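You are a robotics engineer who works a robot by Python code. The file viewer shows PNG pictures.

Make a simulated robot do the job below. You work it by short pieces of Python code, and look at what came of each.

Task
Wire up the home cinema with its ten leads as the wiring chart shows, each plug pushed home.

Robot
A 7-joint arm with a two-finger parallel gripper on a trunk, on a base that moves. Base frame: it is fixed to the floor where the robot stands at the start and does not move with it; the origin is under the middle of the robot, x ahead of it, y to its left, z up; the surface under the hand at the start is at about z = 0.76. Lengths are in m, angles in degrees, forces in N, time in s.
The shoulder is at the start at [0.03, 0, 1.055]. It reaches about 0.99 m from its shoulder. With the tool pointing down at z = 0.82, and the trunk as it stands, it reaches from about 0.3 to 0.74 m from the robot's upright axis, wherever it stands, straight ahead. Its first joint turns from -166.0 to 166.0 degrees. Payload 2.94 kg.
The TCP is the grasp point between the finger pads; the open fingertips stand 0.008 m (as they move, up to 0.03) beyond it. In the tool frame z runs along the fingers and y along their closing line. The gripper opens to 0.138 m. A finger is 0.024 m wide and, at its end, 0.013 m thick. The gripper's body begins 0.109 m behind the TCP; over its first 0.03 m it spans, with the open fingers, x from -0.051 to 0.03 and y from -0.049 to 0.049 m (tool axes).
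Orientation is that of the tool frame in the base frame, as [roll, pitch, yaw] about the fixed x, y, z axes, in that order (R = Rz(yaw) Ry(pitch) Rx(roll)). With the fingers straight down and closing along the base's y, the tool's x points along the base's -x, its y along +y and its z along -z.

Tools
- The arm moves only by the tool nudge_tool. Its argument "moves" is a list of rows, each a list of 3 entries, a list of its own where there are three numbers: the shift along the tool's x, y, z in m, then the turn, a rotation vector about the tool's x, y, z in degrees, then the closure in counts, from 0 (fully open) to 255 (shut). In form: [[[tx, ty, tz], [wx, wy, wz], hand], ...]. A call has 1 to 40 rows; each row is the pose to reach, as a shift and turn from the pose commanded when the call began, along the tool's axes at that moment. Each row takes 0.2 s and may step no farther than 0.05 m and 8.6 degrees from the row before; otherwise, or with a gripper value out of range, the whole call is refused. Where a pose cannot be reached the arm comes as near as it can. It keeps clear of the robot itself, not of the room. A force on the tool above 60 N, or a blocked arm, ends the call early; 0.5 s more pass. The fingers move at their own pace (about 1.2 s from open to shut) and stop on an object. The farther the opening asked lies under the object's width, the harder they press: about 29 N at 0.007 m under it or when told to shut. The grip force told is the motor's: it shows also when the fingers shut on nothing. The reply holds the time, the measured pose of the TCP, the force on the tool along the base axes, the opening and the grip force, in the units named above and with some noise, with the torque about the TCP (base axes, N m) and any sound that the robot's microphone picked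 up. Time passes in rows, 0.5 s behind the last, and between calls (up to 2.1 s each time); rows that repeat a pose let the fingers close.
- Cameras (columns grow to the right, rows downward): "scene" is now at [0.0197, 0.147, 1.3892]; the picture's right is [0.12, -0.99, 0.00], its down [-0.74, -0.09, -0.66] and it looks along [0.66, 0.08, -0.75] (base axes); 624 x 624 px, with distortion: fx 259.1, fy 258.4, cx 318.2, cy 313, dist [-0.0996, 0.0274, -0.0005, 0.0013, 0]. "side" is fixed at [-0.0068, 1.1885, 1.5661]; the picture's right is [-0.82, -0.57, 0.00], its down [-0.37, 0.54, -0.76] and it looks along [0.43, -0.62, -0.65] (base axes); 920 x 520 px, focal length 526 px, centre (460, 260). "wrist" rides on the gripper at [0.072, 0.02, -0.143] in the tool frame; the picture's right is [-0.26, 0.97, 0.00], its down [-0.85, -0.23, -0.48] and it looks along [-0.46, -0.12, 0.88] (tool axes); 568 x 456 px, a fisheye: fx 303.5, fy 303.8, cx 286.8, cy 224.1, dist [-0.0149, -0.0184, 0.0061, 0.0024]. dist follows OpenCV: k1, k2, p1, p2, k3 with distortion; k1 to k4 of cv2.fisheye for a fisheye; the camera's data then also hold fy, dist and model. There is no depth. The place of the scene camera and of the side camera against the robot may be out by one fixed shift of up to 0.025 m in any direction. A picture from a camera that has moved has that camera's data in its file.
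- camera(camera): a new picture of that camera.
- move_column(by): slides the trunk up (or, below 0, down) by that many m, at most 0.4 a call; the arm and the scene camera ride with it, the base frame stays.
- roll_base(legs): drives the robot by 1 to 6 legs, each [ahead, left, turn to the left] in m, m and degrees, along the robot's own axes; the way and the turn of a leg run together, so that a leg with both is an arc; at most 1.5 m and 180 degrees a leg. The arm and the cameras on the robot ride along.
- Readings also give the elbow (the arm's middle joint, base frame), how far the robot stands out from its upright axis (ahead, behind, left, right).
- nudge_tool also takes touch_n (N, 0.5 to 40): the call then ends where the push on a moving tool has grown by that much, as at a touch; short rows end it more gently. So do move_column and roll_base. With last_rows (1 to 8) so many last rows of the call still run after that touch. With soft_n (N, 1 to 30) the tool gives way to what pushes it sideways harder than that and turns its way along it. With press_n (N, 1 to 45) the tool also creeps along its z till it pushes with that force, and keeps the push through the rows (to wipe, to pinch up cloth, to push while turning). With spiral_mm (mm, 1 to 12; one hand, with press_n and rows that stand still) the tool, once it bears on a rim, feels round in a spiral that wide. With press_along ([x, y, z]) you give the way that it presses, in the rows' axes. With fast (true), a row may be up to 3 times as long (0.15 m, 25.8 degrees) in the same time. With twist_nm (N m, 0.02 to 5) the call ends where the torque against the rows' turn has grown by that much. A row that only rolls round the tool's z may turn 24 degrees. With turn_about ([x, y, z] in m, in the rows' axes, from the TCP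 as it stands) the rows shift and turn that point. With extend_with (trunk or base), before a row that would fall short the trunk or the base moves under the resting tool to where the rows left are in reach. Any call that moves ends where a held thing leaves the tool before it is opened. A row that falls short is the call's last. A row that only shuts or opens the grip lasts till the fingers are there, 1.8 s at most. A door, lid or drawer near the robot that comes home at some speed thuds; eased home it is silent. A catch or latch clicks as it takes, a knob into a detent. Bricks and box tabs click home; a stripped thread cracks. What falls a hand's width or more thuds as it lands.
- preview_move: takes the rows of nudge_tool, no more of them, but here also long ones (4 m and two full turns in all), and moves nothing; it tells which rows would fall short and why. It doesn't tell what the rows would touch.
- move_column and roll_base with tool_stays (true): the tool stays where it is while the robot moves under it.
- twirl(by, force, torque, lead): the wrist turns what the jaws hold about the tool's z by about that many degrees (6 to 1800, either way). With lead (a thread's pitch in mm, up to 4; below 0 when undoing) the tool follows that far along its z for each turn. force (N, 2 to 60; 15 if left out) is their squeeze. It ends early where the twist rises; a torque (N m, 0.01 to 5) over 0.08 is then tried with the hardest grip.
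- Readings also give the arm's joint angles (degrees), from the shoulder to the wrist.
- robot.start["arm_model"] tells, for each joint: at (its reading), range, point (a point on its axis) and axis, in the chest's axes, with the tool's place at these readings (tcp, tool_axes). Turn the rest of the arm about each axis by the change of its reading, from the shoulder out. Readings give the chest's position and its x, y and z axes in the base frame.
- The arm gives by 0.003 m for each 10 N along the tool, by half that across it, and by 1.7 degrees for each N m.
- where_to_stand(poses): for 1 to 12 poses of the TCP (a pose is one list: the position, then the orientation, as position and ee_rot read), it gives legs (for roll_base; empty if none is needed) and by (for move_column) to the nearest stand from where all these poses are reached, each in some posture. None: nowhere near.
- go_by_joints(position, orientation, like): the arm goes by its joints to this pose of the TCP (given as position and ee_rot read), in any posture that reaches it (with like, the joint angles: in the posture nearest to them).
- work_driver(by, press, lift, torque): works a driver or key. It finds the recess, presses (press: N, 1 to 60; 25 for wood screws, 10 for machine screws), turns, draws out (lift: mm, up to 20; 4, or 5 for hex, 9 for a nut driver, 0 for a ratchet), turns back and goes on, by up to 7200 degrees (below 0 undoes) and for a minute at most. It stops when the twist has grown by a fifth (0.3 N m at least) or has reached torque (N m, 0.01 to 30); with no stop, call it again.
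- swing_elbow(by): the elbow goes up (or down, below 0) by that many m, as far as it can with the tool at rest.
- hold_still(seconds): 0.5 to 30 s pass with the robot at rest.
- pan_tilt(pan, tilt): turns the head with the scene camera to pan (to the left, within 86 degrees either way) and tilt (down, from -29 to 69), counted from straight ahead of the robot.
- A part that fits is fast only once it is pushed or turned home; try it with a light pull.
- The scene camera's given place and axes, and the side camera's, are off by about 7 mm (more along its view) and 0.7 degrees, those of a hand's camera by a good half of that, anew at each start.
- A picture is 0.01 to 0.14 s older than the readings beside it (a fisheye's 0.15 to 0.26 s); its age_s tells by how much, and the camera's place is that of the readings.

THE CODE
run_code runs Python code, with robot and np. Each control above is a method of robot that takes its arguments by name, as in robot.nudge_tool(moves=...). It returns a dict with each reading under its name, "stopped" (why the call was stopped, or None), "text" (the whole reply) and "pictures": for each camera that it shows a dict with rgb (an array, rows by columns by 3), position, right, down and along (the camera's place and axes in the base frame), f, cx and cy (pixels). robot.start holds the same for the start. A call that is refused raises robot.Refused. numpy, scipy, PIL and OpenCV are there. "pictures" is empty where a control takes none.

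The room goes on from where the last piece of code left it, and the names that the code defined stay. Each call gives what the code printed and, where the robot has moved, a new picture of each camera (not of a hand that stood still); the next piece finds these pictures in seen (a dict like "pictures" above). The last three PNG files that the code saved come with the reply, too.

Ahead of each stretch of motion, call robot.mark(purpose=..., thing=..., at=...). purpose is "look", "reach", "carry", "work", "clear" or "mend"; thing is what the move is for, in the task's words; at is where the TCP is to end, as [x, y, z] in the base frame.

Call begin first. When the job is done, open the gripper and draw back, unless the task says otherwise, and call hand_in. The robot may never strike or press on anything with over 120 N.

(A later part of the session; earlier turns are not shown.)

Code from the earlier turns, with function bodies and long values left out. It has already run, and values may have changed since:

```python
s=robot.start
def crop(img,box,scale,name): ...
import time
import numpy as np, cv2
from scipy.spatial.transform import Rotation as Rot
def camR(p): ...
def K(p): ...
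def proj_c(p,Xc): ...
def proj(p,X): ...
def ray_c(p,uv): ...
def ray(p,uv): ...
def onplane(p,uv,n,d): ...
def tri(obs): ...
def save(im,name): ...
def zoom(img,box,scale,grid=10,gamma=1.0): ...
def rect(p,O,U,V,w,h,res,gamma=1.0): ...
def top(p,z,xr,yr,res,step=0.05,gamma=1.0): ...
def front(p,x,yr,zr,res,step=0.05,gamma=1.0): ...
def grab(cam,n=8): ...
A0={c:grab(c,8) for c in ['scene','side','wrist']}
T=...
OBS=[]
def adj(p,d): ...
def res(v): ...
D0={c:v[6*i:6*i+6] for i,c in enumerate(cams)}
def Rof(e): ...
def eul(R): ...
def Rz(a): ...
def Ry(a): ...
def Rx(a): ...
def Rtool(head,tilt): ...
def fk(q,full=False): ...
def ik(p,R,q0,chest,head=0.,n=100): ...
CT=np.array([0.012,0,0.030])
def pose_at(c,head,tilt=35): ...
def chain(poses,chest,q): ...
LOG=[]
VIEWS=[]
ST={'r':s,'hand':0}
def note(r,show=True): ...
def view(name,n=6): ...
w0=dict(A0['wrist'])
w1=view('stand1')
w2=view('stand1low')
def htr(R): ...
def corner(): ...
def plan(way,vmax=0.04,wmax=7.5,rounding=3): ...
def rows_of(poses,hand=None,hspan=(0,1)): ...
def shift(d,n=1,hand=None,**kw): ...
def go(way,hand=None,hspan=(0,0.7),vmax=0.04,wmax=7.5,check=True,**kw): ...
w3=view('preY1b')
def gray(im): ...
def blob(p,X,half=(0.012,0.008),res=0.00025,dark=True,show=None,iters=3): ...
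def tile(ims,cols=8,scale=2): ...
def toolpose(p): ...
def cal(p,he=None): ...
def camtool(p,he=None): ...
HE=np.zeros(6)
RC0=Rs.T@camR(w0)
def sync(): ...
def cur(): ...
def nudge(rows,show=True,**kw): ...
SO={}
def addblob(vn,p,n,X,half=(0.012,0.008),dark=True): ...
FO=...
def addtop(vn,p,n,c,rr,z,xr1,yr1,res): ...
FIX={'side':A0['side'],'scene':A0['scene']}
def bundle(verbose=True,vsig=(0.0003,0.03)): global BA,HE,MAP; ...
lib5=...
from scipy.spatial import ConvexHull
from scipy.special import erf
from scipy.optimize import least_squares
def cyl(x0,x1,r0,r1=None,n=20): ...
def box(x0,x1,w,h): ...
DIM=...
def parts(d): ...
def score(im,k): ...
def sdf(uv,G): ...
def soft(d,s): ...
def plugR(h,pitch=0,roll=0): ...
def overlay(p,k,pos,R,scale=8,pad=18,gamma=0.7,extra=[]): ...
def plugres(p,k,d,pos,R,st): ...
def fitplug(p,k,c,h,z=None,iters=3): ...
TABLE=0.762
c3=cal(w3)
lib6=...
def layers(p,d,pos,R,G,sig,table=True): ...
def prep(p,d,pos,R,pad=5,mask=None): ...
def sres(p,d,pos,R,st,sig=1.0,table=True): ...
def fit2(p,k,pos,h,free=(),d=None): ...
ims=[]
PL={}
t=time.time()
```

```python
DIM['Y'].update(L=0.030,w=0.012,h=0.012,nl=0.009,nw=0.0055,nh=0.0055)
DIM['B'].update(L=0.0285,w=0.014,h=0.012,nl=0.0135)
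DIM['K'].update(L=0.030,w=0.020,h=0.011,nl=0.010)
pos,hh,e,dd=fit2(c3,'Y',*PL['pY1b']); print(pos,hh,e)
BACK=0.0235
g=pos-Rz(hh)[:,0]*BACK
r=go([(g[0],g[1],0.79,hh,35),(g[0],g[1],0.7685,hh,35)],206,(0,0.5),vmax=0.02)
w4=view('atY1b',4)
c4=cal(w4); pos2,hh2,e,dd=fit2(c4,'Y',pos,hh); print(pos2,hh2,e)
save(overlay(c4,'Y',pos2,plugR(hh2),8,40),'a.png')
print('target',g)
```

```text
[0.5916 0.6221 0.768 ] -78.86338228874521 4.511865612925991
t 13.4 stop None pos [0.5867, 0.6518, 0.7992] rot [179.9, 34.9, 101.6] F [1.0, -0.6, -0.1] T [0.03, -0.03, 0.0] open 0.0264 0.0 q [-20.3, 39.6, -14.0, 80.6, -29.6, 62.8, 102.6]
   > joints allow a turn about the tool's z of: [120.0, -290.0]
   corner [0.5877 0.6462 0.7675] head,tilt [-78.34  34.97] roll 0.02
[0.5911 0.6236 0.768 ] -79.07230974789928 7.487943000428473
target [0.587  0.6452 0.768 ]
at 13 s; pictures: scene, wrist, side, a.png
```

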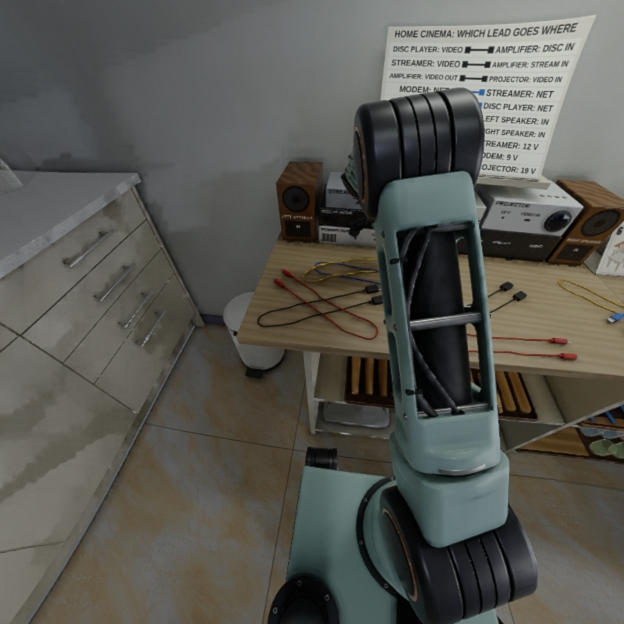

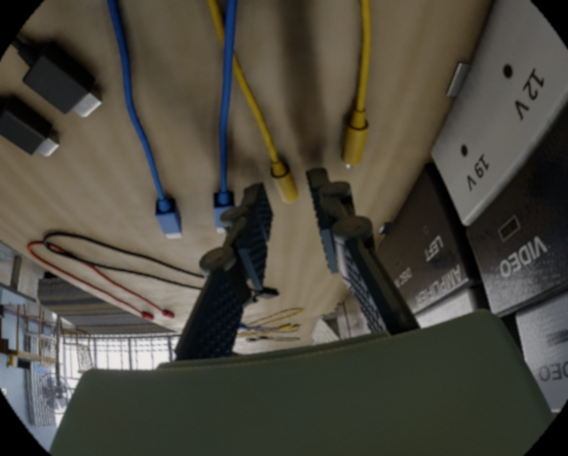

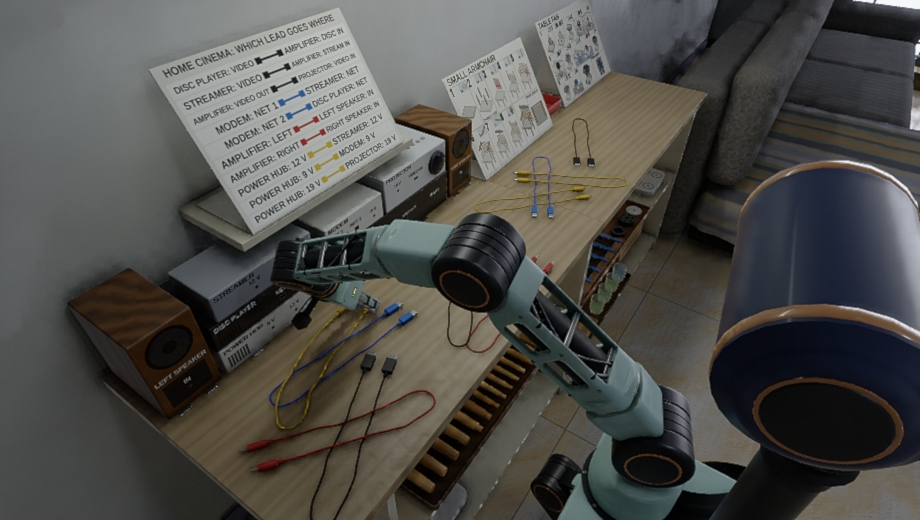

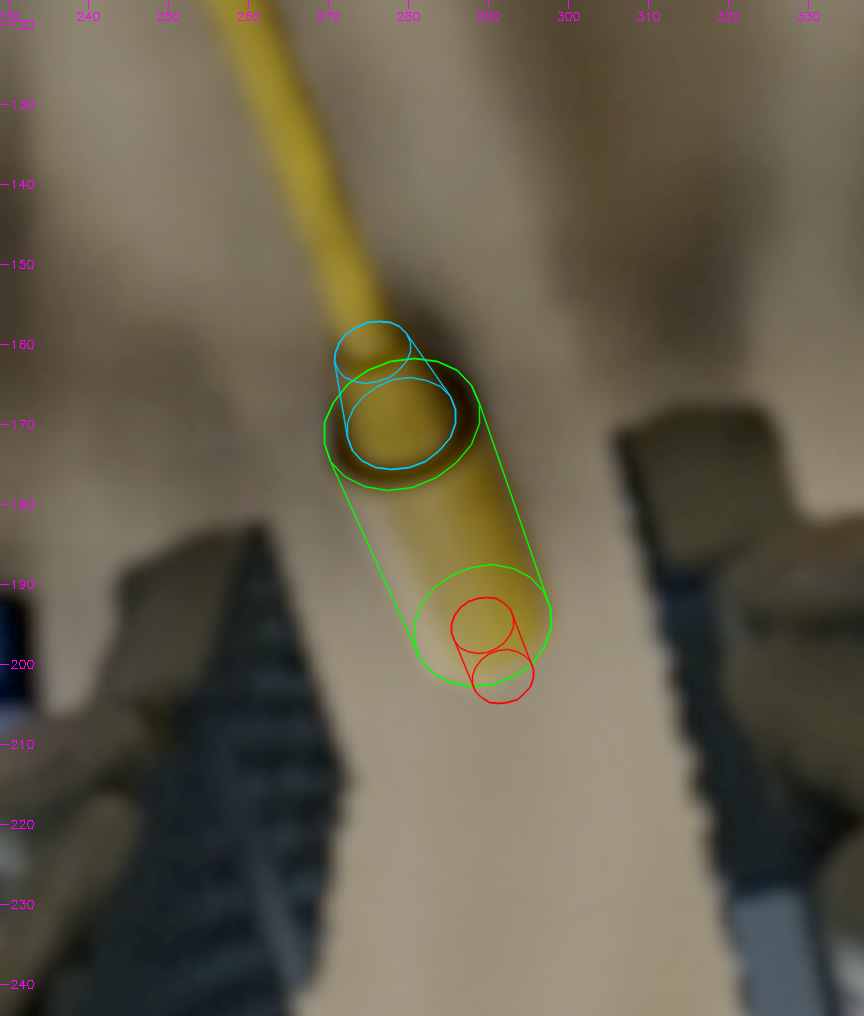

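```python
r=shift([-0.0003,0,-0.012],12,touch_n=2.5)
```

```text
t 16.0 stop stopped in row 11: the force on the tool changed by as much as was asked; the commanded pose now lies on the row's line, as far along as the tool got pos [0.588, 0.6524, 0.7911] rot [179.9, 34.9, 101.6] F [-0.1, 0.8, 0.4] T [-0.01, -0.03, 0.02] open 0.0264 0.1 q [-20.4, 40.2, -14.0, 80.9, -29.6, 62.1, 103.1]
   > joints allow a turn about the tool's z of: [120.0, -290.0]
   > stopped in row 11: the force on the tool changed by as much as was asked; the commanded pose now lies on the row's line, as far along as the tool got
   corner [0.5883 0.6469 0.7617] head,tilt [-78.38  34.94] roll 0.01
at 16 s; pictures: scene, wrist, side
```

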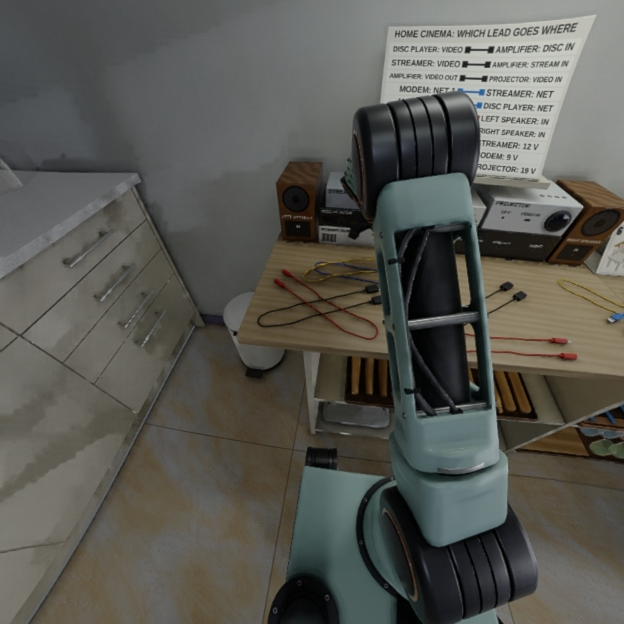

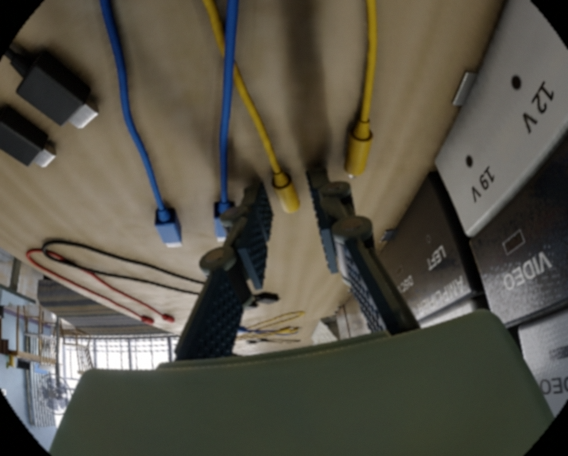

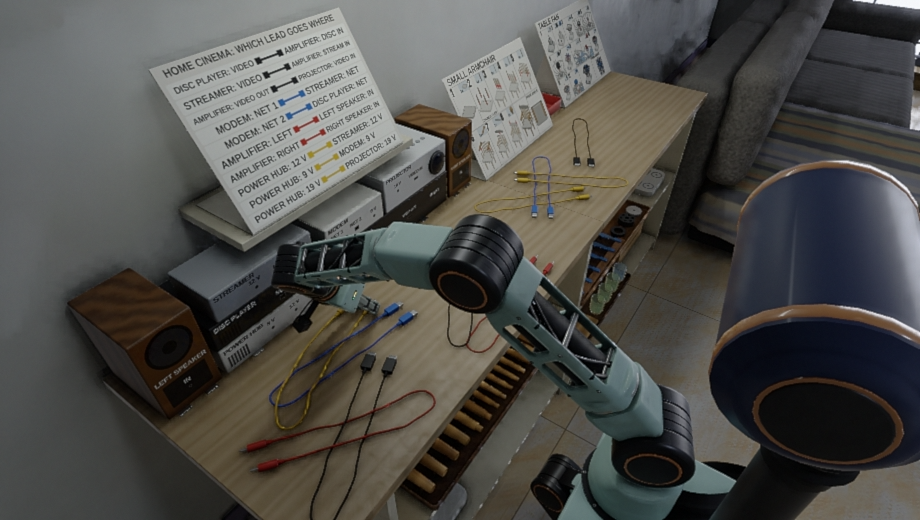

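```python
def fkw(L):
    P_,R_=fk(L['joint angles']); A=np.array(L['chest axes']).T
    return np.array(L['chest position'])+A@P_,A@R_
print(fkw(LOG[-1])[0],cur()[0],LOG[-1]['position'])
w5=view('touchY1b',4)
for TT in (0.758,0.760,0.762):
    TABLE=TT
    for n in ('pY1a','pY1b','pB1b'):
        print(TT,n,[np.round(fit2(cal(w_),n[1],*PL[n])[0][:2],4) for w_ in (w3,w4,w5)])
TABLE=0.761
save(zoom(w5['rgb'],(220,130,380,260),8,10,0.6),'a.png')
```

```text
[0.5871 0.6539 0.7905] [0.5868 0.654  0.7932] [0.588, 0.6524, 0.7911]
0.758 pY1a [array([0.6311, 0.6522]), array([0.631 , 0.6526]), array([0.6328, 0.6504])]
0.758 pY1b [array([0.5922, 0.6183]), array([0.5917, 0.6182]), array([0.5928, 0.6155])]
0.758 pB1b [array([0.5002, 0.6   ]), array([0.499 , 0.5995]), array([0.4982, 0.5965])]
0.76 pY1a [array([0.6304, 0.6538]), array([0.6302, 0.6547]), array([0.6318, 0.6527])]
0.76 pY1b [array([0.5919, 0.6202]), array([0.5914, 0.6209]), array([0.5924, 0.6184])]
0.76 pB1b [array([0.5009, 0.6022]), array([0.5002, 0.6027]), array([0.4994, 0.5998])]
0.762 pY1a [array([0.6297, 0.6553]), array([0.6294, 0.6569]), array([0.6309, 0.6551])]
0.762 pY1b [array([0.5916, 0.6221]), array([0.5911, 0.6236]), array([0.5921, 0.6213])]
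0.762 pB1b [array([0.5017, 0.6044]), array([0.5014, 0.6059]), array([0.5007, 0.6033])]
at 16 s; pictures: a.png
```

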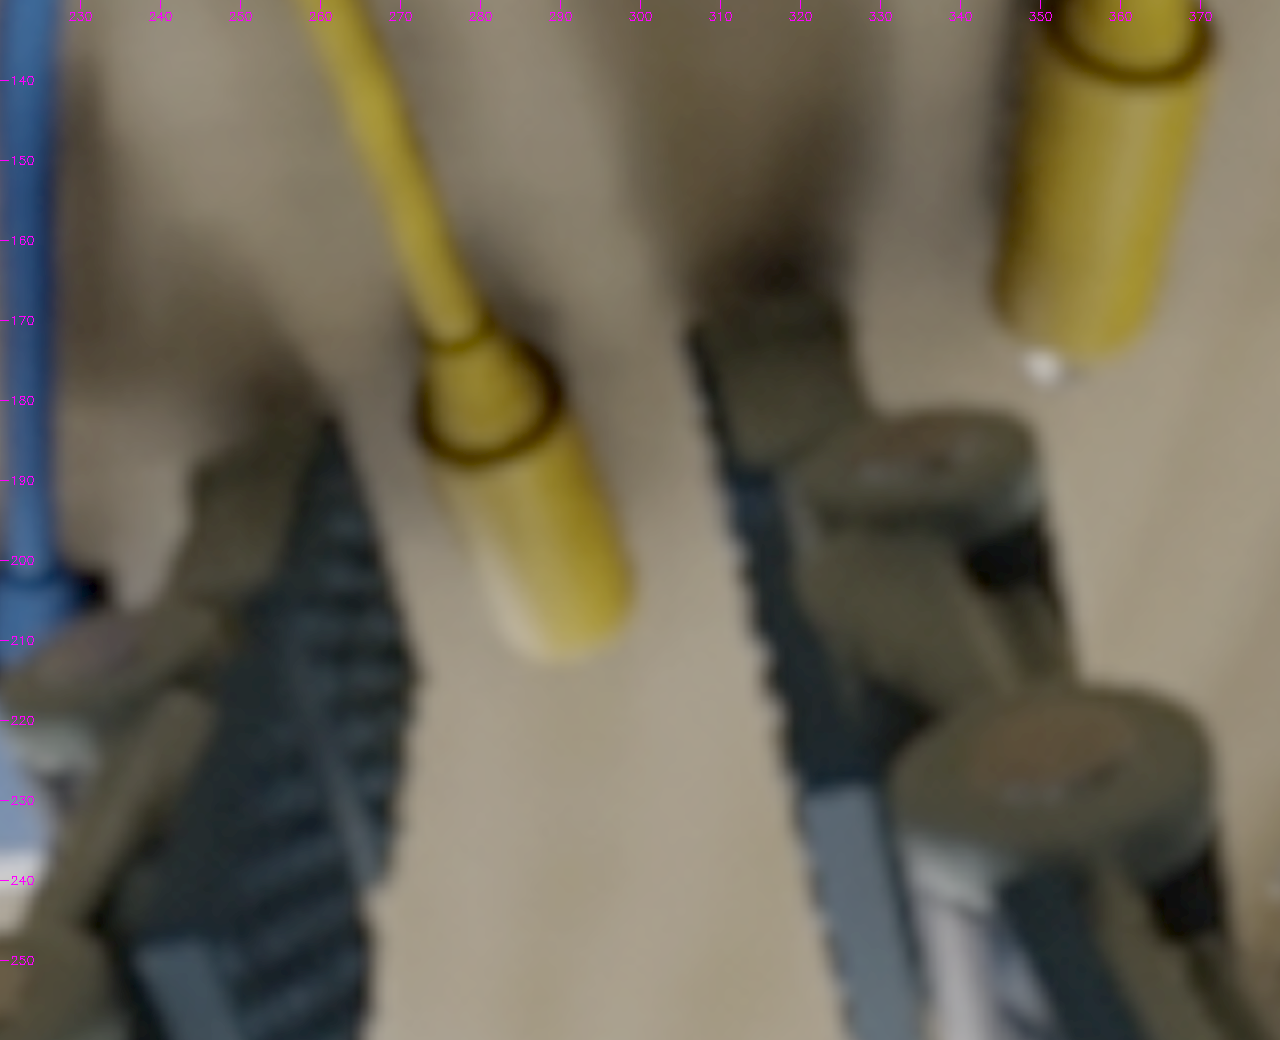

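```python
show=[]
for w_ in (w4,w5):
    for n in ['H12','H19']:
        uv,Xb,pk=blob(cal(w_),MAP[n],(0.009,0.008),show=show); SO[(w_['name'],n)]=uv; print(w_['name'],n,Xb)
    for n in ('pY1a','pY1b','pB1b'):
        ps,h_,e,_=fit2(cal(w_),n[1],*PL[n]); SO[(w_['name'],n)]=proj(cal(w_),ps-Rz(h_)[:,0]*DIM[n[1]]['L']/2)
for n in ('pY1a','pY1b','pB1a','pB1b'):
    ps,h_,e,_=fit2(cal(w3),n[1],*PL[n]); SO[('preY1b',n)]=proj(cal(w3),ps-Rz(h_)[:,0]*DIM[n[1]]['L']/2)
for w_,n in ((w4,'MN1'),(w5,'MN1'),(w4,'SVID')):
    uv,Xb,pk=blob(cal(w_),MAP[n],(0.011,0.008),show=show); print(w_['name'],n,Xb)
save(tile(show,8,2),'a.png')
bundle(vsig=(0.001,0.05))
for w_,L in zip(VIEWS[1:],LOG):
    print(w_['name'],'cam-fk',np.round((toolpose(w_)[0]-fkw(L)[0])*1e3,1),'pos-fk',np.round((np.array(L['position'])-fkw(L)[0])*1e3,1),L['chest position'])
```

```text
atY1b H12 [0.6928 0.7402 0.7867]
atY1b H19 [0.6927 0.68   0.787 ]
touchY1b H12 [0.6928 0.7404 0.789 ]
touchY1b H19 [0.6927 0.6804 0.7892]
atY1b MN1 [0.6929 0.6018 0.8761]
touchY1b MN1 [0.6929 0.6017 0.8723]
<string>:17: RuntimeWarning: invalid value encountered in scalar divide
Traceback (most recent call last):
  File "code20", line 11, in <module>
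    uv,Xb,pk=blob(cal(w_),MAP[n],(0.011,0.008),show=show); print(w_['name'],n,Xb)
             ~~~~^^^^^^^^^^^^^^^^^^^^^^^^^^^^^^^^^^^^^^^^
ValueError: cannot convert float NaN to integer
at 16 s; pictures: none, as the robot has not moved
```

```python
bundle(vsig=(0.001,0.05))
for w_,L in zip(VIEWS[1:],LOG):
    print(w_['name'],'cam-fk',np.round((toolpose(w_)[0]-fkw(L)[0])*1e3,1),'pos-fk',np.round((np.array(L['position'])-fkw(L)[0])*1e3,1),L['chest position'])
```

```text
HE [-1.0114 -0.9039 -4.0938] [ 0.1956 -0.3144  0.3046] sd [0.4544 0.4539 0.8237] [0.1052 0.1214 0.0983]
tips,table,panel [0.008  0.0289 0.7612 0.6927] [0.0005 0.0011 0.0011 0.0008] rms 0.459148906677245
S12 [0.6928 0.8051 0.9018] [0.9 0.9 1.1]
SNET [0.6927 0.75   0.9019] [0.9 0.9 1.1]
SVID [0.6927 0.6951 0.9019] [0.8 0.9 0.9]
H9 [0.6927 0.8003 0.7877] [0.9 0.9 1.3]
H12 [0.6925 0.7399 0.7877] [0.8 0.8 1. ]
H19 [0.6926 0.68   0.788 ] [0.8 0.9 1. ]
MN1 [0.6927 0.6001 0.8751] [0.7 0.9 1. ]
MN2 [0.6928 0.543  0.875 ] [0.9 1.  1.1]
PVID [0.693  0.332  0.8948] [0.9 1.  1.2]
M9 [0.6928 0.4863 0.8748] [0.9 1.1 1.2]
P19 [0.6928 0.4003 0.895 ] [0.9 1.2 1.2]
pY1a [0.6299 0.67   0.7673] [0.8 1.1 1.2]
pY1b [0.589  0.6364 0.7674] [0.7 1.2 1.2]
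pK1a [0.492  0.7467 0.767 ] [0.8 0.9 1.2]
pK1b [0.454  0.7303 0.767 ] [0.9 1.1 1.2]
pR1a [0.5273 0.9831 0.7672] [1.3 1.3 1.3]
pR1b [0.4827 0.9942 0.7671] [1.6 1.5 1.3]
pB1a [0.5451 0.615  0.7675] [0.9 1.4 1.2]
pB1b [0.5042 0.6178 0.7673] [0.8 1.3 1.1]
pR2a [0.3765 0.3095 0.7672] [1.5 1.5 1.3]
pR2b [0.3347 0.3084 0.7672] [1.6 1.5 1.3]
pK2b [0.5199 0.3478 0.7671] [1.6 1.6 1.3]
pK2a [0.5535 0.373  0.7672] [2.3 2.3 1.3]
pB2a [0.4711 0.1203 0.7673] [1.7 1.7 1.3]
pB2b [0.4335 0.101  0.7673] [1.7 1.8 1.3]
pY2a [ 0.4224 -0.0383  0.7673] [1.9 2.2 1.3]
pY2b [ 0.3912 -0.0093  0.7672] [1.8 2.  1.3]
pY3a [0.571  0.0087 0.7673] [2.  2.1 1.3]
pY3b [ 0.5922 -0.0257  0.7673] [2.2 2.3 1.3]
pK3a [ 0.4893 -0.1827  0.7673] [2.2 2.9 1.3]
pK3b [ 0.4519 -0.201   0.7672] [2.1 3.  1.3]
atY1b [0.47 0.08 0.81] {'H12': (0.0, 0.0), 'H19': (-0.0, -0.0), 'pY1a': (0.0, 0.0), 'pY1b': (-0.0, -0.0), 'pB1b': (-0.1, -0.0)}
preY1b [0.15 1.06 0.62] {'SVID': (0.0, -0.0), 'H12': (0.1, -0.0), 'H19': (0.0, -0.0), 'MN1': (-0.0, -0.0), 'pY1a': (-0.1, -0.2), 'pY1b': (-0.4, -0.0), 'pK1a': (0.0, 0.3), 'pK1b': (0.0, 0.7), 'pB1a': (0.1, -0.0), 'pB1b': (-0.3, 0.1)}
stand1 [ 0.45 -2.75  0.12] {'S12': (-0.1, 0.1), 'SNET': (0.0, -0.0), 'SVID': (0.0, -0.0), 'H9': (-0.0, 0.3), 'H12': (-0.1, 0.1), 'H19': (-0.1, 0.1), 'MN1': (0.0, -0.1), 'MN2': (-0.0, -0.1), 'pY1a': (0.8, -0.7), 'pY1b': (1.1, -0.5), 'pK1a': (1.0, -0.3), 'pK1b': (0.9, -0.1), 'pR1a': (-0.4, 0.1), 'pR1b': (-0.5, -0.5)}
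stand1low [ 0.01  0.15 -0.28] {'pY1a': (0.3, -0.0), 'pY1b': (0.7, -0.1), 'pK1a': (-0.3, 0.3), 'pR1a': (-0.2, -0.4)}
start [-1.64 -0.11 -0.35] {'H12': (-0.0, 0.0), 'H19': (0.0, 0.1), 'MN1': (0.0, -0.0), 'PVID': (0.0, -0.1), 'pR2a': (-0.0, -0.4), 'pR2b': (-0.3, -0.5), 'pK2b': (0.1, -0.3), 'pY1a': (-0.6, 0.1), 'pY1b': (-0.9, 0.6), 'pB1a': (-0.8, -0.4), 'pB1b': (-0.3, -0.2), 'pK1a': (0.9, -0.3), 'pK1b': (0.5, 0.1), 'pB2a': (-0.1, -0.3), 'pB2b': (0.2, -0.1), 'pY2a': (0.2, 0.1), 'pY2b': (0.1, -0.1), 'pY3a': (-0.1, 0.1), 'pY3b': (-0.4, -0.1), 'pK3a': (0.2, 0.1), 'pK3b': (-0.5, 0.1)}
touchY1b [-0.12  0.19 -0.86] {'H12': (-0.0, -0.0), 'H19': (0.0, -0.0), 'pY1a': (-0.0, 0.3), 'pY1b': (0.0, 0.2), 'pB1b': (0.2, 0.1)}
[array([-1.1, -0.1]), array([0.3, 0.2]), array([-0.2, -0.6]), array([0.6, 1.1]), array([-1.2, -0.2]), array([ 0.3, -0.3]), array([1.1, 1. ])]
stand1 cam-fk [0.1 0.3 1. ] pos-fk [ 1.2  0.2 -1.5] [-0.038, 0.69, 1.0555]
stand1low cam-fk [0.6 0.6 0.4] pos-fk [-0.1 -0.5  1.6] [-0.037, 0.6896, 0.9051]
preY1b cam-fk [-0.4 -0.2  1.2] pos-fk [0.1 1.1 0.3] [-0.037, 0.6896, 0.9051]
atY1b cam-fk [-0.9  0.7  0.6] pos-fk [-0.4 -0.9  0.9] [-0.037, 0.6896, 0.9051]
touchY1b cam-fk [-0.4  0.1  2.7] pos-fk [ 0.9 -1.5  0.6] [-0.037, 0.6896, 0.9051]
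at 16 s; pictures: none, as the robot has not moved
```

```python
TC0=np.array([0.072,0.020,-0.143])
def rawtool(p):
    R=camR(p)@RC0.T; return p['position']-R@TC0,R
def fuse(p,L):
    t1,R1=rawtool(p); t2,R2=fkw(L); t3,R3=np.array(L['position']),Rof(L['ee_rot'])
    t=0.2*t1+0.63*t2+0.17*t3; R=Rot.from_matrix([R1,R2,R3]).mean([0.4,0.3,0.3]).as_matrix()
    return t,R
def toolpose(p): return p['tool'] if 'tool' in p else rawtool(p)
for w_,L in zip(VIEWS[1:],LOG): w_['tool']=fuse(w_,L); w_['stand']=1
w0['tool']=fuse(w0,s); w0['stand']=0
ST['stand']=1
def sync():
    p=robot.camera(camera='wrist')['pictures']['wrist']; ST['pose']=fuse(p,LOG[-1]); return ST['pose']
def view(name,n=5):
    p=grab('wrist',n); p['name']=name; p['opening']=ST['r']['opening']; p['tool']=fuse(p,LOG[-1]); p['stand']=ST['stand']; VIEWS.append(p); return p
sync()
for w_,L in zip(VIEWS[1:],LOG):
    print(np.round(Rot.from_matrix(rawtool(w_)[1].T@fkw(L)[1]).as_rotvec(degrees=True),2),np.round(Rot.from_matrix(rawtool(w_)[1].T@Rof(L['ee_rot'])).as_rotvec(degrees=True),2))
p_,R_=cur(); d=R_.T@np.array([0,0,0.001])
r=nudge([[list(map(float,d)),[0,0,0],206],[list(map(float,d)),[0,0,0],255]])
w6=view('gripY1b')
save(zoom(w6['rgb'],(220,130,380,260),8,10,0.6),'a.png')
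```

```text
[-0.04  0.01  0.04] [-0.09  0.03  0.  ]
[-0.12  0.02 -0.1 ] [-0.08  0.   -0.07]
[-0.06  0.01 -0.09] [-0.08 -0.01  0.05]
[-0.02  0.02  0.11] [-0.05  0.07  0.04]
[-0.04  0.06  0.02] [-0.09  0.04  0.01]
t 16.9 stop None pos [0.5876, 0.6534, 0.7922] rot [179.9, 34.9, 101.3] F [0.1, -0.2, 0.6] T [0.0, 0.01, 0.0] open 0.0128 28.3 q [-20.4, 40.2, -14.1, 80.7, -29.5, 62.4, 103.1]
   > joints allow a turn about the tool's z of: [120.0, -290.0]
   corner [0.5887 0.6461 0.7606] head,tilt [-78.68  34.94] roll 0.00
at 17 s; pictures: scene, wrist, side, a.png
```

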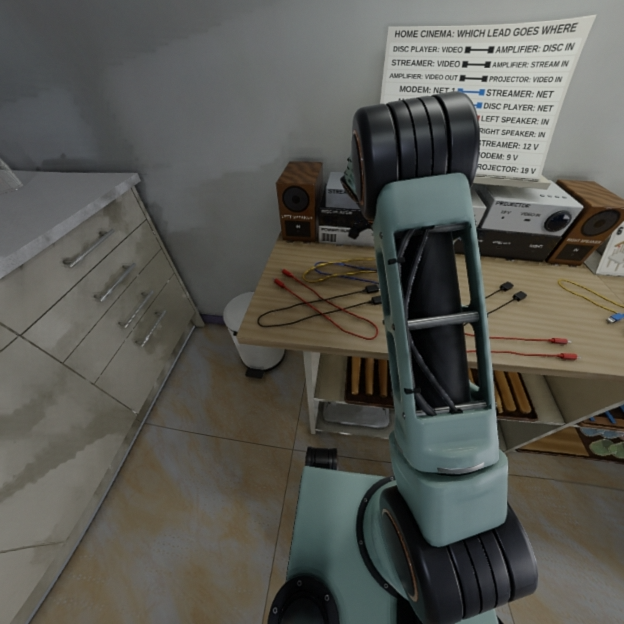

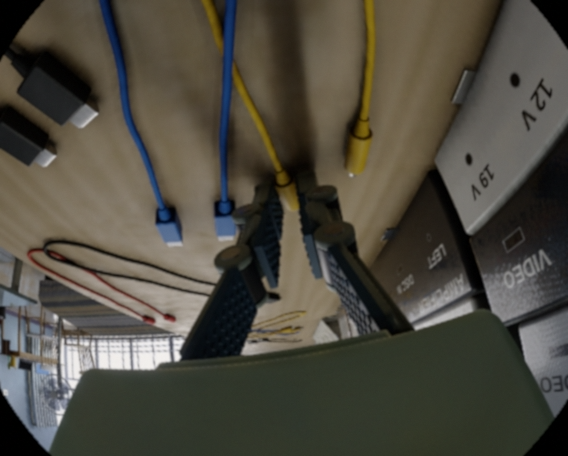

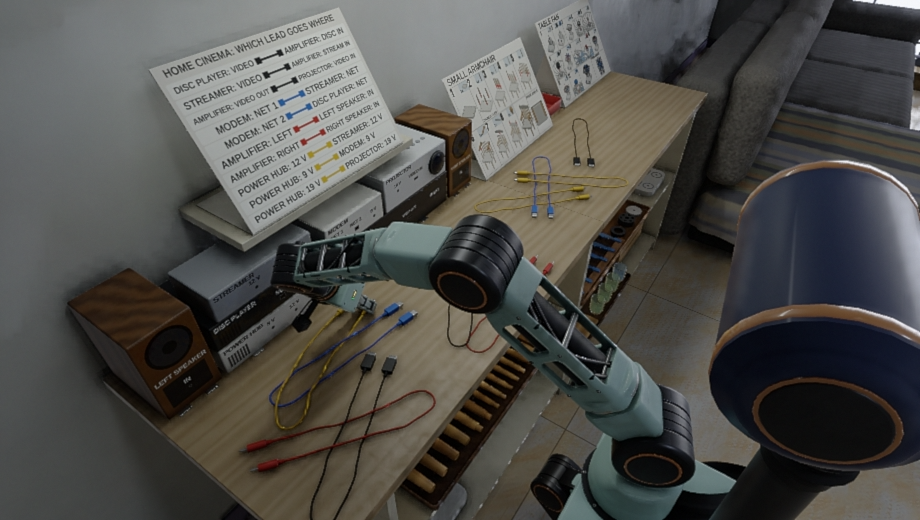

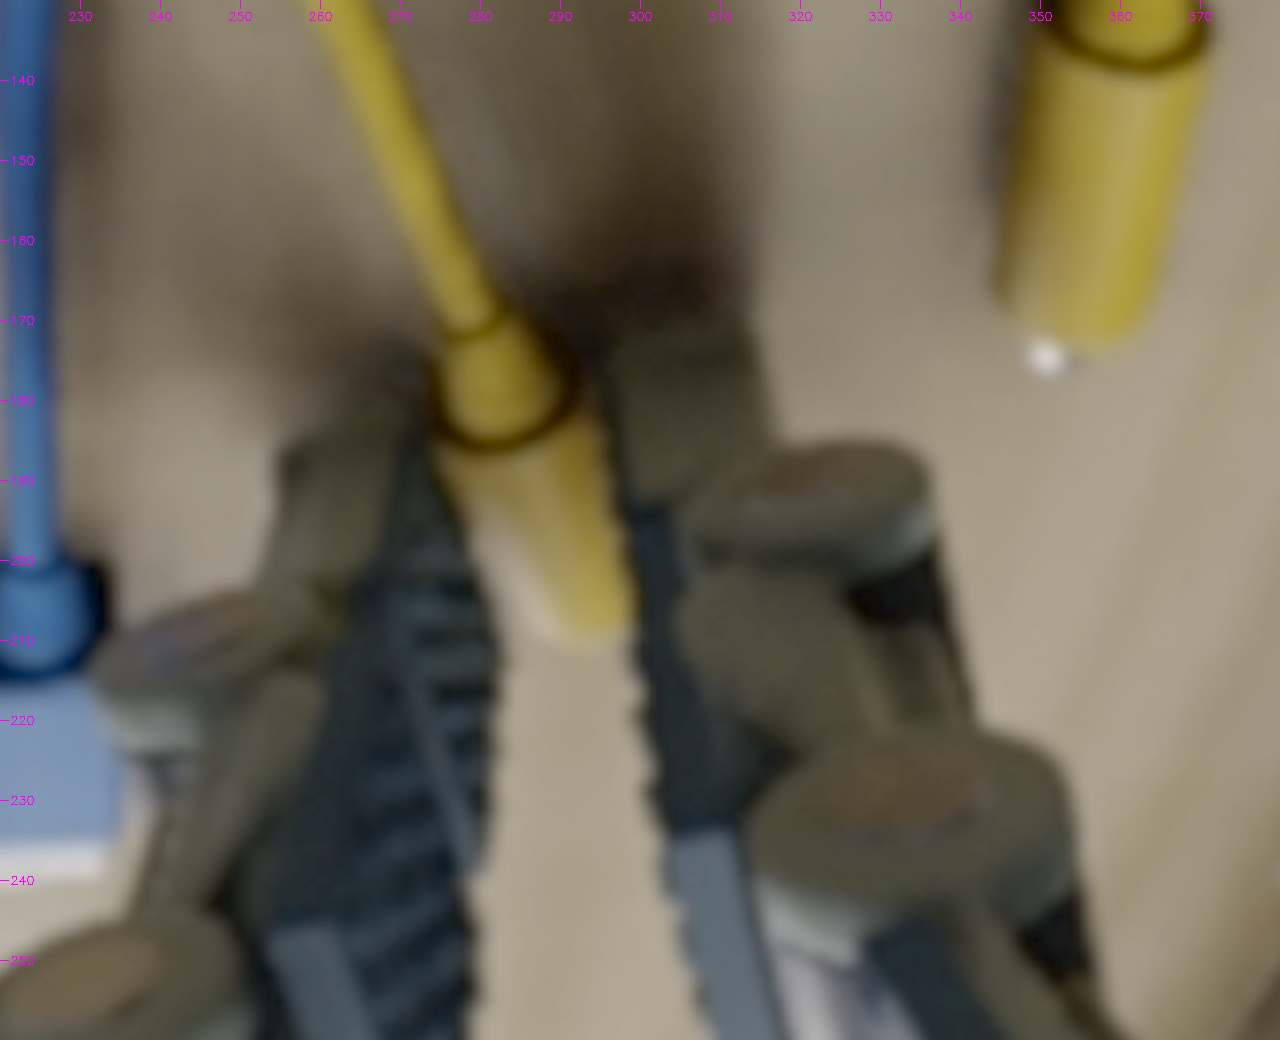

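```python
for n in ['H12','H19']:
    uv,Xb,pk=blob(cal(w6),MAP[n],(0.009,0.008)); SO[('gripY1b',n)]=uv
for n in ('pY1a','pB1b'):
    ps,h_,e,_=fit2(cal(w6),n[1],*PL[n]); SO[('gripY1b',n)]=proj(cal(w6),ps-Rz(h_)[:,0]*DIM[n[1]]['L']/2)
PSIG={}
def bundle(verbose=True,vsig=(0.0005,0.05)):
    global HE,MAP,BA,TABLE,PANEL
    VW={v_['name']:v_ for v_ in VIEWS}
    cnt={}
    for (vn,n) in SO: cnt[n]=cnt.get(n,0)+1
    nm=[n for n in cnt if cnt[n]>=2 or n[0]!='p']
    vs=sorted({vn for vn,n in SO if vn in VW}); nv=len(vs); ns=max(VW[k]['stand'] for k in vs)+1
    base={**{k:adj(FIX[k],D0[k]) for k in FIX},**{k:cal(VW[k]) for k in vs}}
    X0=np.array([MAP[n] if n in MAP else (tri([(base[vn],uv) for (vn,m),uv in SO.items() if m==n])[0] if cnt[n]>1 else [onplane(base[vn],uv,[1,0,0],PANEL) for (vn,m),uv in SO.items() if m==n][0]) for n in nm])
    byv={vn:([nm.index(n) for (a,n) in SO if a==vn and n in nm],np.array([uv for (a,n),uv in SO.items() if a==vn and n in nm])) for vn in base}
    fine=('preY1b','atY1b','touchY1b','gripY1b')
    sig={vn:np.array([((0.3 if vn in fine and nm[i][1]!='K' else 1.0) if nm[i][0]=='p' else 0.2) for i in byv[vn][0]])[:,None] for vn in base}
    isp=np.array([n[0]=='p' for n in nm]); o1=22+6*nv; o2=o1+3*ns
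    def vcam(v,i):
        k=vs[i]; st=v[o1+3*VW[k]['stand']:o1+3*VW[k]['stand']+3]
        return adj(cal(VW[k],v[:6]),v[22+6*i:28+6*i]+np.r_[st[0],st[1],0,0,0,st[2]])
    def res(v):
        he=v[:6]; X=v[o2:].reshape(-1,3); out=[]
        C={'side':adj(FIX['side'],v[6:12]),'scene':adj(FIX['scene'],v[12:18])}
        for i,k in enumerate(vs): C[k]=vcam(v,i)
        for vn in C: out.append(((proj(C[vn],X[byv[vn][0]])-byv[vn][1])/sig[vn]).ravel())
        ct=camtool(w0,he)
        for uv,x,y,k in FO: out.append((proj(ct,[x,y,v[18] if k=='o' else v[19]])-uv)/0.8)
        out+= [he[:3]/0.003,he[3:]/np.radians(0.35),v[6:9]/0.015,v[9:12]/0.012,v[12:15]/0.015,v[15:18]/0.012,[(v[18]-0.008)/0.0005,(v[19]-0.029)/0.002]]
        i=vs.index('touchY1b'); t,R=VW['touchY1b']['tool']; out.append([((t+R@[0.012,0,v[19]+0.0002])[2]+v[24+6*i]-v[20])/0.0005])
        out.append((X[isp,2]-v[20]-0.006)/0.0005); out.append((X[~isp,0]-v[21])/0.0003)
        d=v[22:o1].reshape(-1,6); out+=[(d[:,:3]/vsig[0]).ravel(),(d[:,3:]/np.radians(vsig[1])).ravel()]
        st=v[o1:o2].reshape(-1,3); sg=np.tile([0.002,0.002,0.001],(ns,1)); sg[1]=1e-5; out.append((st/sg).ravel())
        return np.concatenate(out)
    sol=least_squares(res,np.r_[HE,D0['side'],D0['scene'],0.008,0.029,0.761,0.693,np.zeros(6*nv+3*ns),X0.ravel()],loss='soft_l1',x_scale=0.001,max_nfev=30)
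    v=sol.x; sd=np.sqrt(np.diag(np.linalg.inv(sol.jac.T@sol.jac)))
    HE=v[:6].copy(); D0['side']=v[6:12].copy(); D0['scene']=v[12:18].copy()
    MAP.update(dict(zip(nm,v[o2:].reshape(-1,3)))); SD=dict(zip(nm,sd[o2:].reshape(-1,3)))
    BA=dict(tip=v[19],table=v[20],panel=v[21],cams={k:vcam(v,i) for i,k in enumerate(vs)},stand=v[o1:o2].reshape(-1,3)); TABLE=v[20]; PANEL=v[21]
    print('HE',HE[:3]*1e3,np.degrees(HE[3:]),'sd',sd[:3]*1e3,np.degrees(sd[3:6])); print('tips,table,panel',v[18:22],sd[18:22],'rms',np.sqrt(np.mean(sol.fun**2)),'stands',v[o1:o2])
    if verbose:
        for n in nm:
            if n[0]!='p': print(n,MAP[n],np.round(SD[n]*1e3,1))
        for i,k in enumerate(vs):
            e=proj(vcam(v,i),np.array([MAP[nm[j]] for j in byv[k][0]]))-byv[k][1]
            print(k,np.round(v[22+6*i:25+6*i]*1e3,2),{nm[j]:tuple(float(x) for x in np.round(ee,1)) for j,ee in zip(byv[k][0],e) if np.abs(ee).max()>(0.25 if nm[j][0]!='p' else 1)})
bundle()
c5=BA['cams']['touchY1b']; c6=BA['cams']['gripY1b']
ps,h_,e,_=fit2(c5,'Y',*PL['pY1b']); print(ps,h_,e)
def true_tool(c):
    R=camR(c)@(Rot.from_rotvec(HE[3:6]).as_matrix()@RC0).T
    return c['position']-R@(TC0+HE[:3]),R
t6,R6=true_tool(c6); print(t6+R6@CT, htr(R6))
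q=R6.T@(ps-t6); print('front in tool',q); q[1]=0
Rq=R6.T@plugR(htr(R6)[0])
ct=camtool(w6); save(overlay(ct,'Y',q,Rq,10,25,0.6),'a.png')
```

```text
HE [-0.1282 -0.7197 -3.2196] [ 0.2617 -0.4015  0.3892] sd [0.4168 0.4145 0.7954] [0.0873 0.0973 0.0906]
tips,table,panel [0.0079 0.0291 0.7598 0.693 ] [0.0005 0.0009 0.0007 0.0006] rms 0.4716325752817983 stands [-0.0032 -0.001  -0.0002  0.      0.     -0.    ]
S12 [0.6931 0.8049 0.9009] [0.6 0.8 0.8]
SNET [0.693  0.7496 0.9009] [0.6 0.7 0.8]
SVID [0.693  0.6946 0.9009] [0.6 0.7 0.7]
H9 [0.693  0.7999 0.7866] [0.6 0.8 1. ]
H12 [0.6929 0.7393 0.7865] [0.6 0.7 0.8]
H19 [0.693  0.6793 0.7868] [0.6 0.7 0.7]
MN1 [0.693  0.5993 0.8741] [0.6 0.8 0.7]
MN2 [0.6931 0.542  0.874 ] [0.6 0.9 0.8]
PVID [0.6931 0.3305 0.8939] [0.6 1.  0.9]
M9 [0.6931 0.4851 0.8738] [0.6 0.9 0.9]
P19 [0.693  0.3988 0.894 ] [0.6 1.1 1. ]
atY1b [ 0.24  0.18 -0.03] {}
gripY1b [-0.22  0.16 -0.12] {}
preY1b [0.04 0.21 0.53] {}
stand1 [ 0.19 -1.77  0.11] {'pY1b': (1.0, -0.4)}
stand1low [-0.02  0.23 -0.2 ] {'pY1b': (1.1, -0.4)}
start [-0.11 -0.06 -0.09] {'pY1b': (-1.0, 0.7)}
touchY1b [-0.1  -0.17 -0.03] {}
[0.5924 0.6208 0.7658] -78.28895356187203 9.23082868533867
[0.5885 0.6463 0.7604] (np.float64(-78.68805562632197), np.float64(34.928672381091665))
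front in tool [-0.0122 -0.0012  0.0403]
at 17 s; pictures: a.png
```

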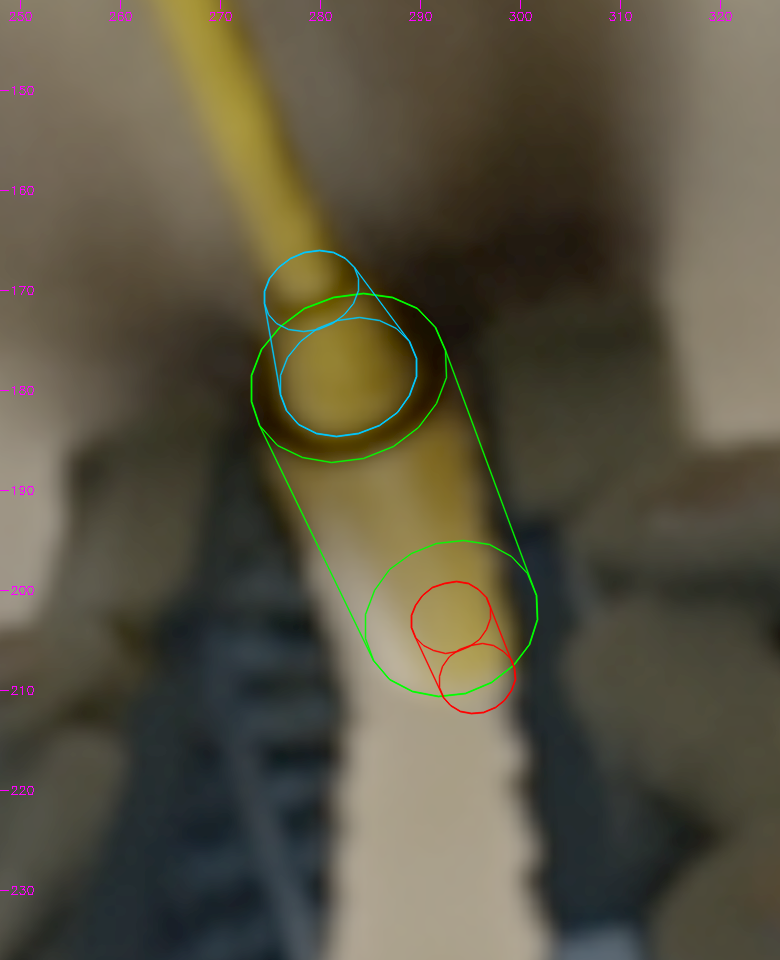

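```python
HOLD=dict(k='Y',q=q.copy(),Rq=Rq.copy(),ref=w6)
def way_for(Xf,head=0.):
    R=plugR(head)@HOLD['Rq'].T; c=np.array(Xf)-R@(HOLD['q']-CT); h,t=htr(R)
    return (c[0],c[1],c[2],h,t,np.degrees(np.arcsin(R[2,1])))
def tcp_for(Xf):
    R=HOLD['Rq'].T; return [float(x) for x in np.array(Xf)-R@HOLD['q']]
def front_now():
    p,R=cur(); return p+R@HOLD['q']
S_=MAP['H12']
robot.mark(purpose='carry',thing='first yellow lead, plug for POWER HUB 12 V',at=tcp_for(S_))
c=corner(); pre=way_for(S_+[-0.024,0,0]); print(pre)
r=go([(c[0],c[1]+0.005,c[2]+0.045,-72,35),(pre[0]-0.035,pre[1]-0.01,pre[2]+0.02,-8,35),pre],vmax=0.03)
w7=view('preH12'); print(front_now())
c7=cal(w7)
save(front(c7,PANEL,(0.58,0.92),(0.75,0.95),0.00025,0.02,0.6),'a.png')
save(overlay(camtool(w7),'Y',HOLD['q'],HOLD['Rq'],10,25,0.6),'b.png')
```

```text
(np.float64(0.6431555137108016), np.float64(0.739299497833035), np.float64(0.7810685055870842), np.float64(6.762792159935712e-15), np.float64(34.928672381091665), np.float64(0.01604713040296466))
t 20.0 stop None pos [0.6356, 0.7394, 0.8137] rot [179.9, 34.8, -179.7] F [0.0, 0.5, -0.8] T [0.03, -0.02, 0.01] open 0.0128 29.4 q [5.4, 26.3, 13.7, 100.3, -25.6, 21.0, 26.5]
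   > joints allow a turn about the tool's z of: [220.0, -230.0]
   corner [0.6433 0.7392 0.7815] head,tilt [ 0.26 34.81] roll 0.04
[0.6691 0.7393 0.7869]
at 20 s; pictures: scene, wrist, side, a.png, b.png
```

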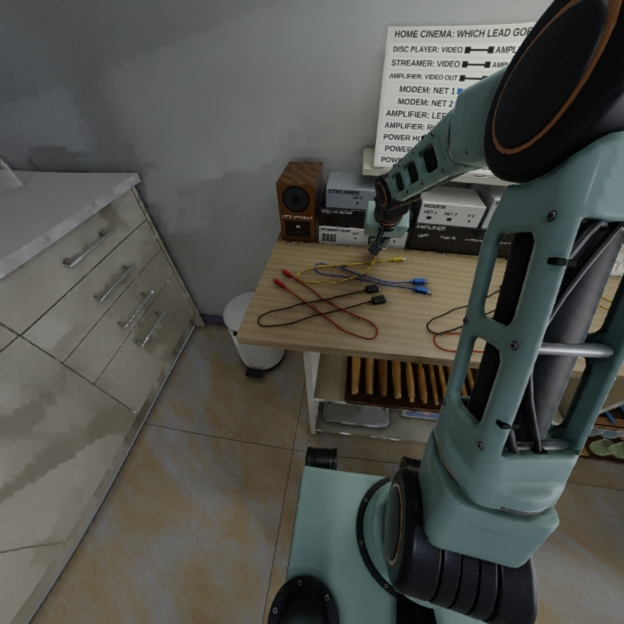

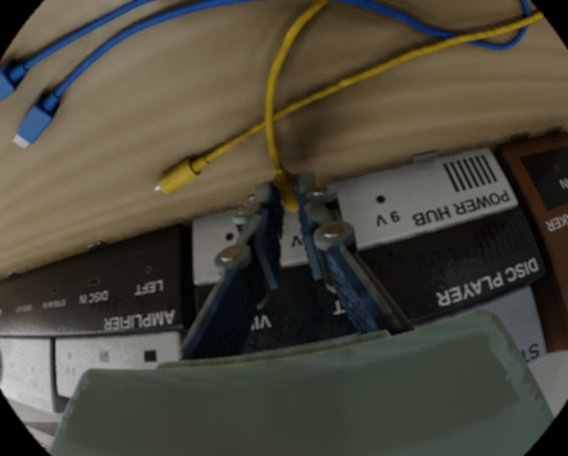

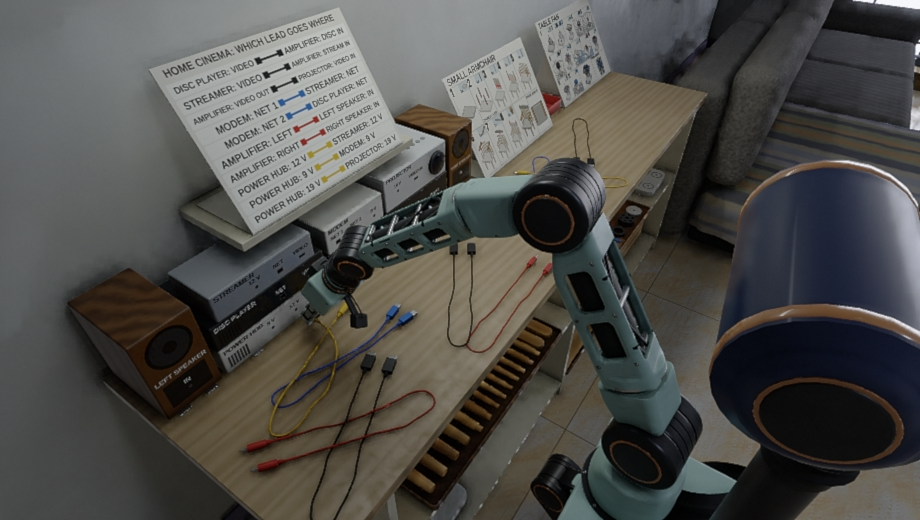

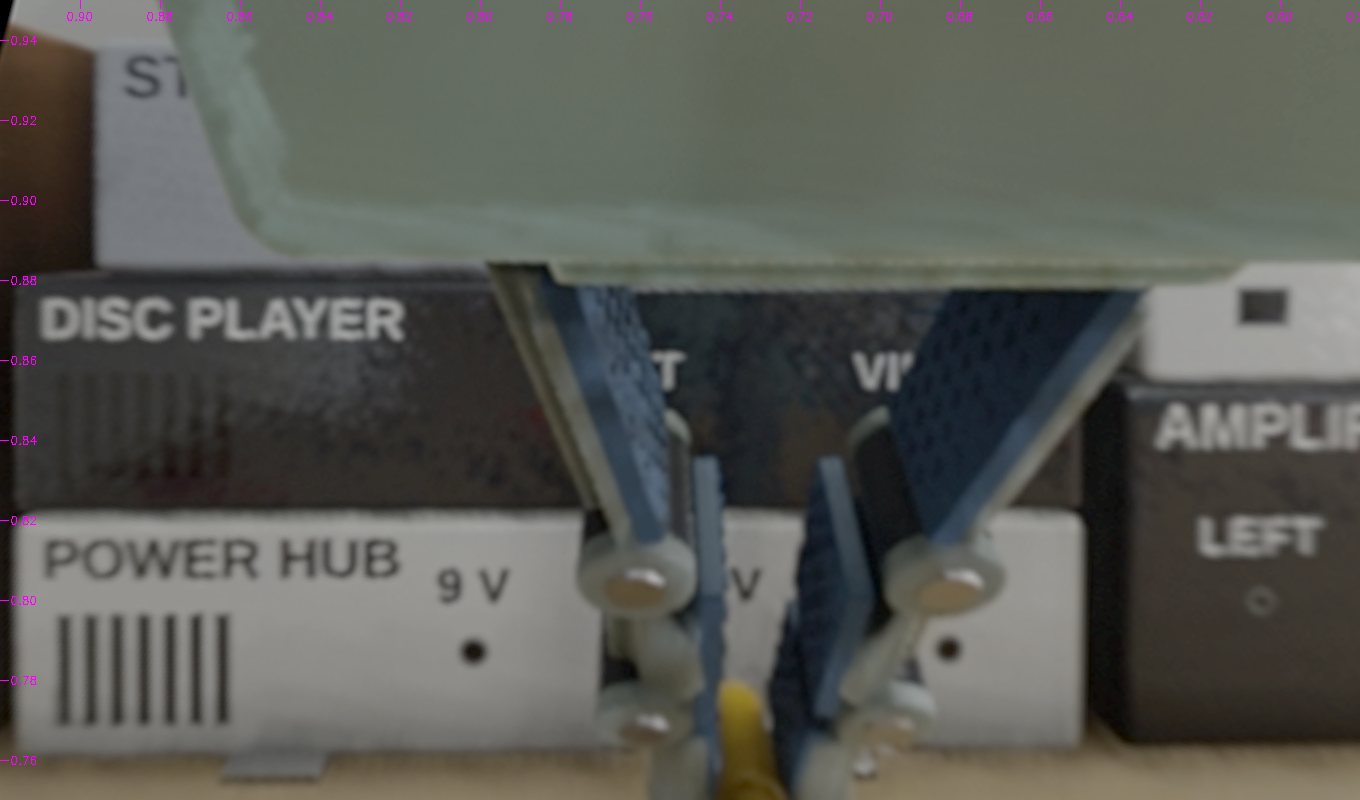

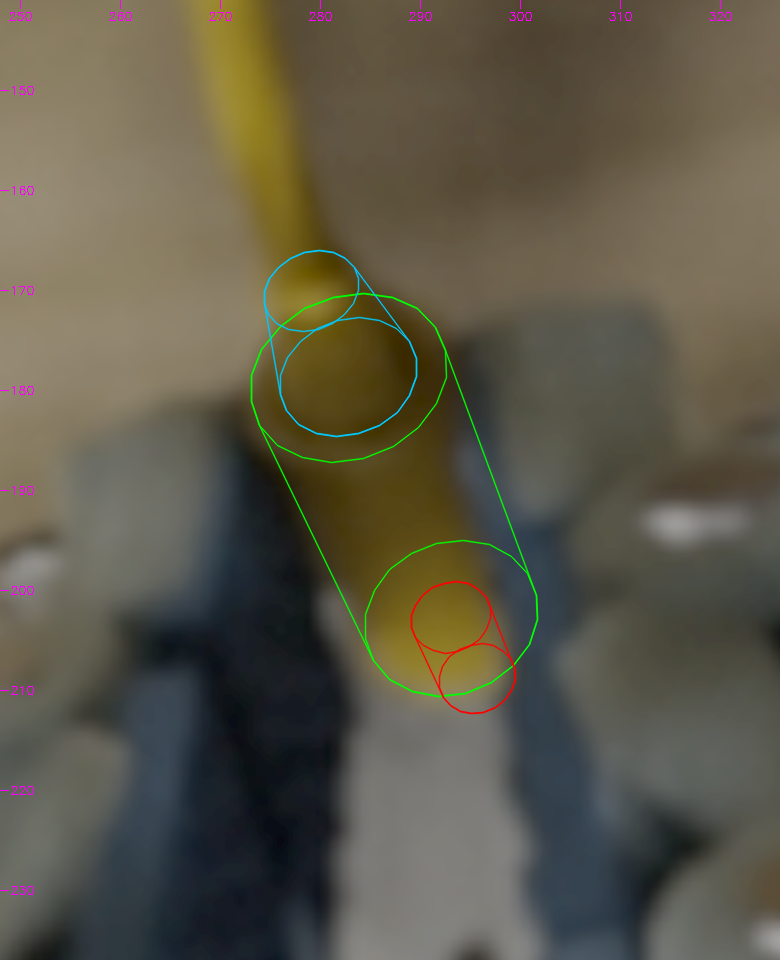

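```python
show=[]
for n in ['H9','H19','MN1','MN2','M9']:
    uv,Xb,pk=blob(c7,MAP[n]+[0,0.003,0],(0.009,0.008) if n[0]=='H' else (0.011,0.009),show=show); SO[('preH12',n)]=uv; print(n,Xb,Xb-MAP[n])
save(tile(show,8,2),'a.png')
bundle()
save(front(BA['cams']['preH12'],PANEL,(0.28,0.70),(0.75,0.92),0.0003,0.02,0.5),'b.png')
```

```text
H9 [0.693  0.8017 0.7871] [0.     0.0018 0.0005]
H19 [0.693  0.6829 0.7878] [0.     0.0036 0.001 ]
MN1 [0.693  0.6044 0.8734] [ 0.      0.0051 -0.0007]
MN2 [0.6931 0.5497 0.8728] [ 0.      0.0078 -0.0011]
M9 [0.6931 0.4946 0.873 ] [ 0.      0.0095 -0.0008]
HE [ 0.3218 -0.2263 -4.3348] [ 0.3399 -0.4409  0.4303] sd [0.4103 0.4256 0.8732] [0.0821 0.0896 0.0865]
tips,table,panel [0.0075 0.0287 0.7602 0.6936] [0.0007 0.0009 0.0008 0.0006] rms 0.5953415711301464 stands [-0.003  -0.0007 -0.      0.      0.     -0.    ]
S12 [0.6936 0.8059 0.9013] [0.6 0.7 0.9]
SNET [0.6936 0.7505 0.9014] [0.6 0.7 0.9]
SVID [0.6935 0.6954 0.9015] [0.6 0.7 0.8]
H9 [0.6935 0.801  0.7867] [0.6 0.7 0.9]
H12 [0.6935 0.7401 0.7868] [0.6 0.6 0.8]
H19 [0.6935 0.6799 0.7872] [0.6 0.7 0.8]
MN1 [0.6935 0.5997 0.8747] [0.6 0.7 0.7]
MN2 [0.6938 0.5427 0.8742] [0.6 0.8 0.8]
PVID [0.6937 0.331  0.8945] [0.6 1.  1. ]
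M9 [0.6938 0.486  0.8743] [0.6 0.9 0.8]
P19 [0.6936 0.3993 0.8946] [0.6 1.  1. ]
atY1b [ 0.36  0.23 -0.09] {}
gripY1b [-0.1   0.2  -0.19] {}
preH12 [-2.3  -0.86  0.66] {}
preY1b [0.25 0.27 0.54] {'pK1a': (0.0, 1.1)}
stand1 [ 0.23 -0.61 -0.07] {'pY1b': (1.0, -0.4)}
stand1low [-0.03  0.59 -0.3 ] {'pY1a': (1.2, -0.6), 'pY1b': (1.6, -0.6)}
start [-0.11 -0.04 -0.08] {'pK1a': (1.0, -0.3)}
touchY1b [ 0.01 -0.14 -0.1 ] {}
at 20 s; pictures: a.png, b.png
```

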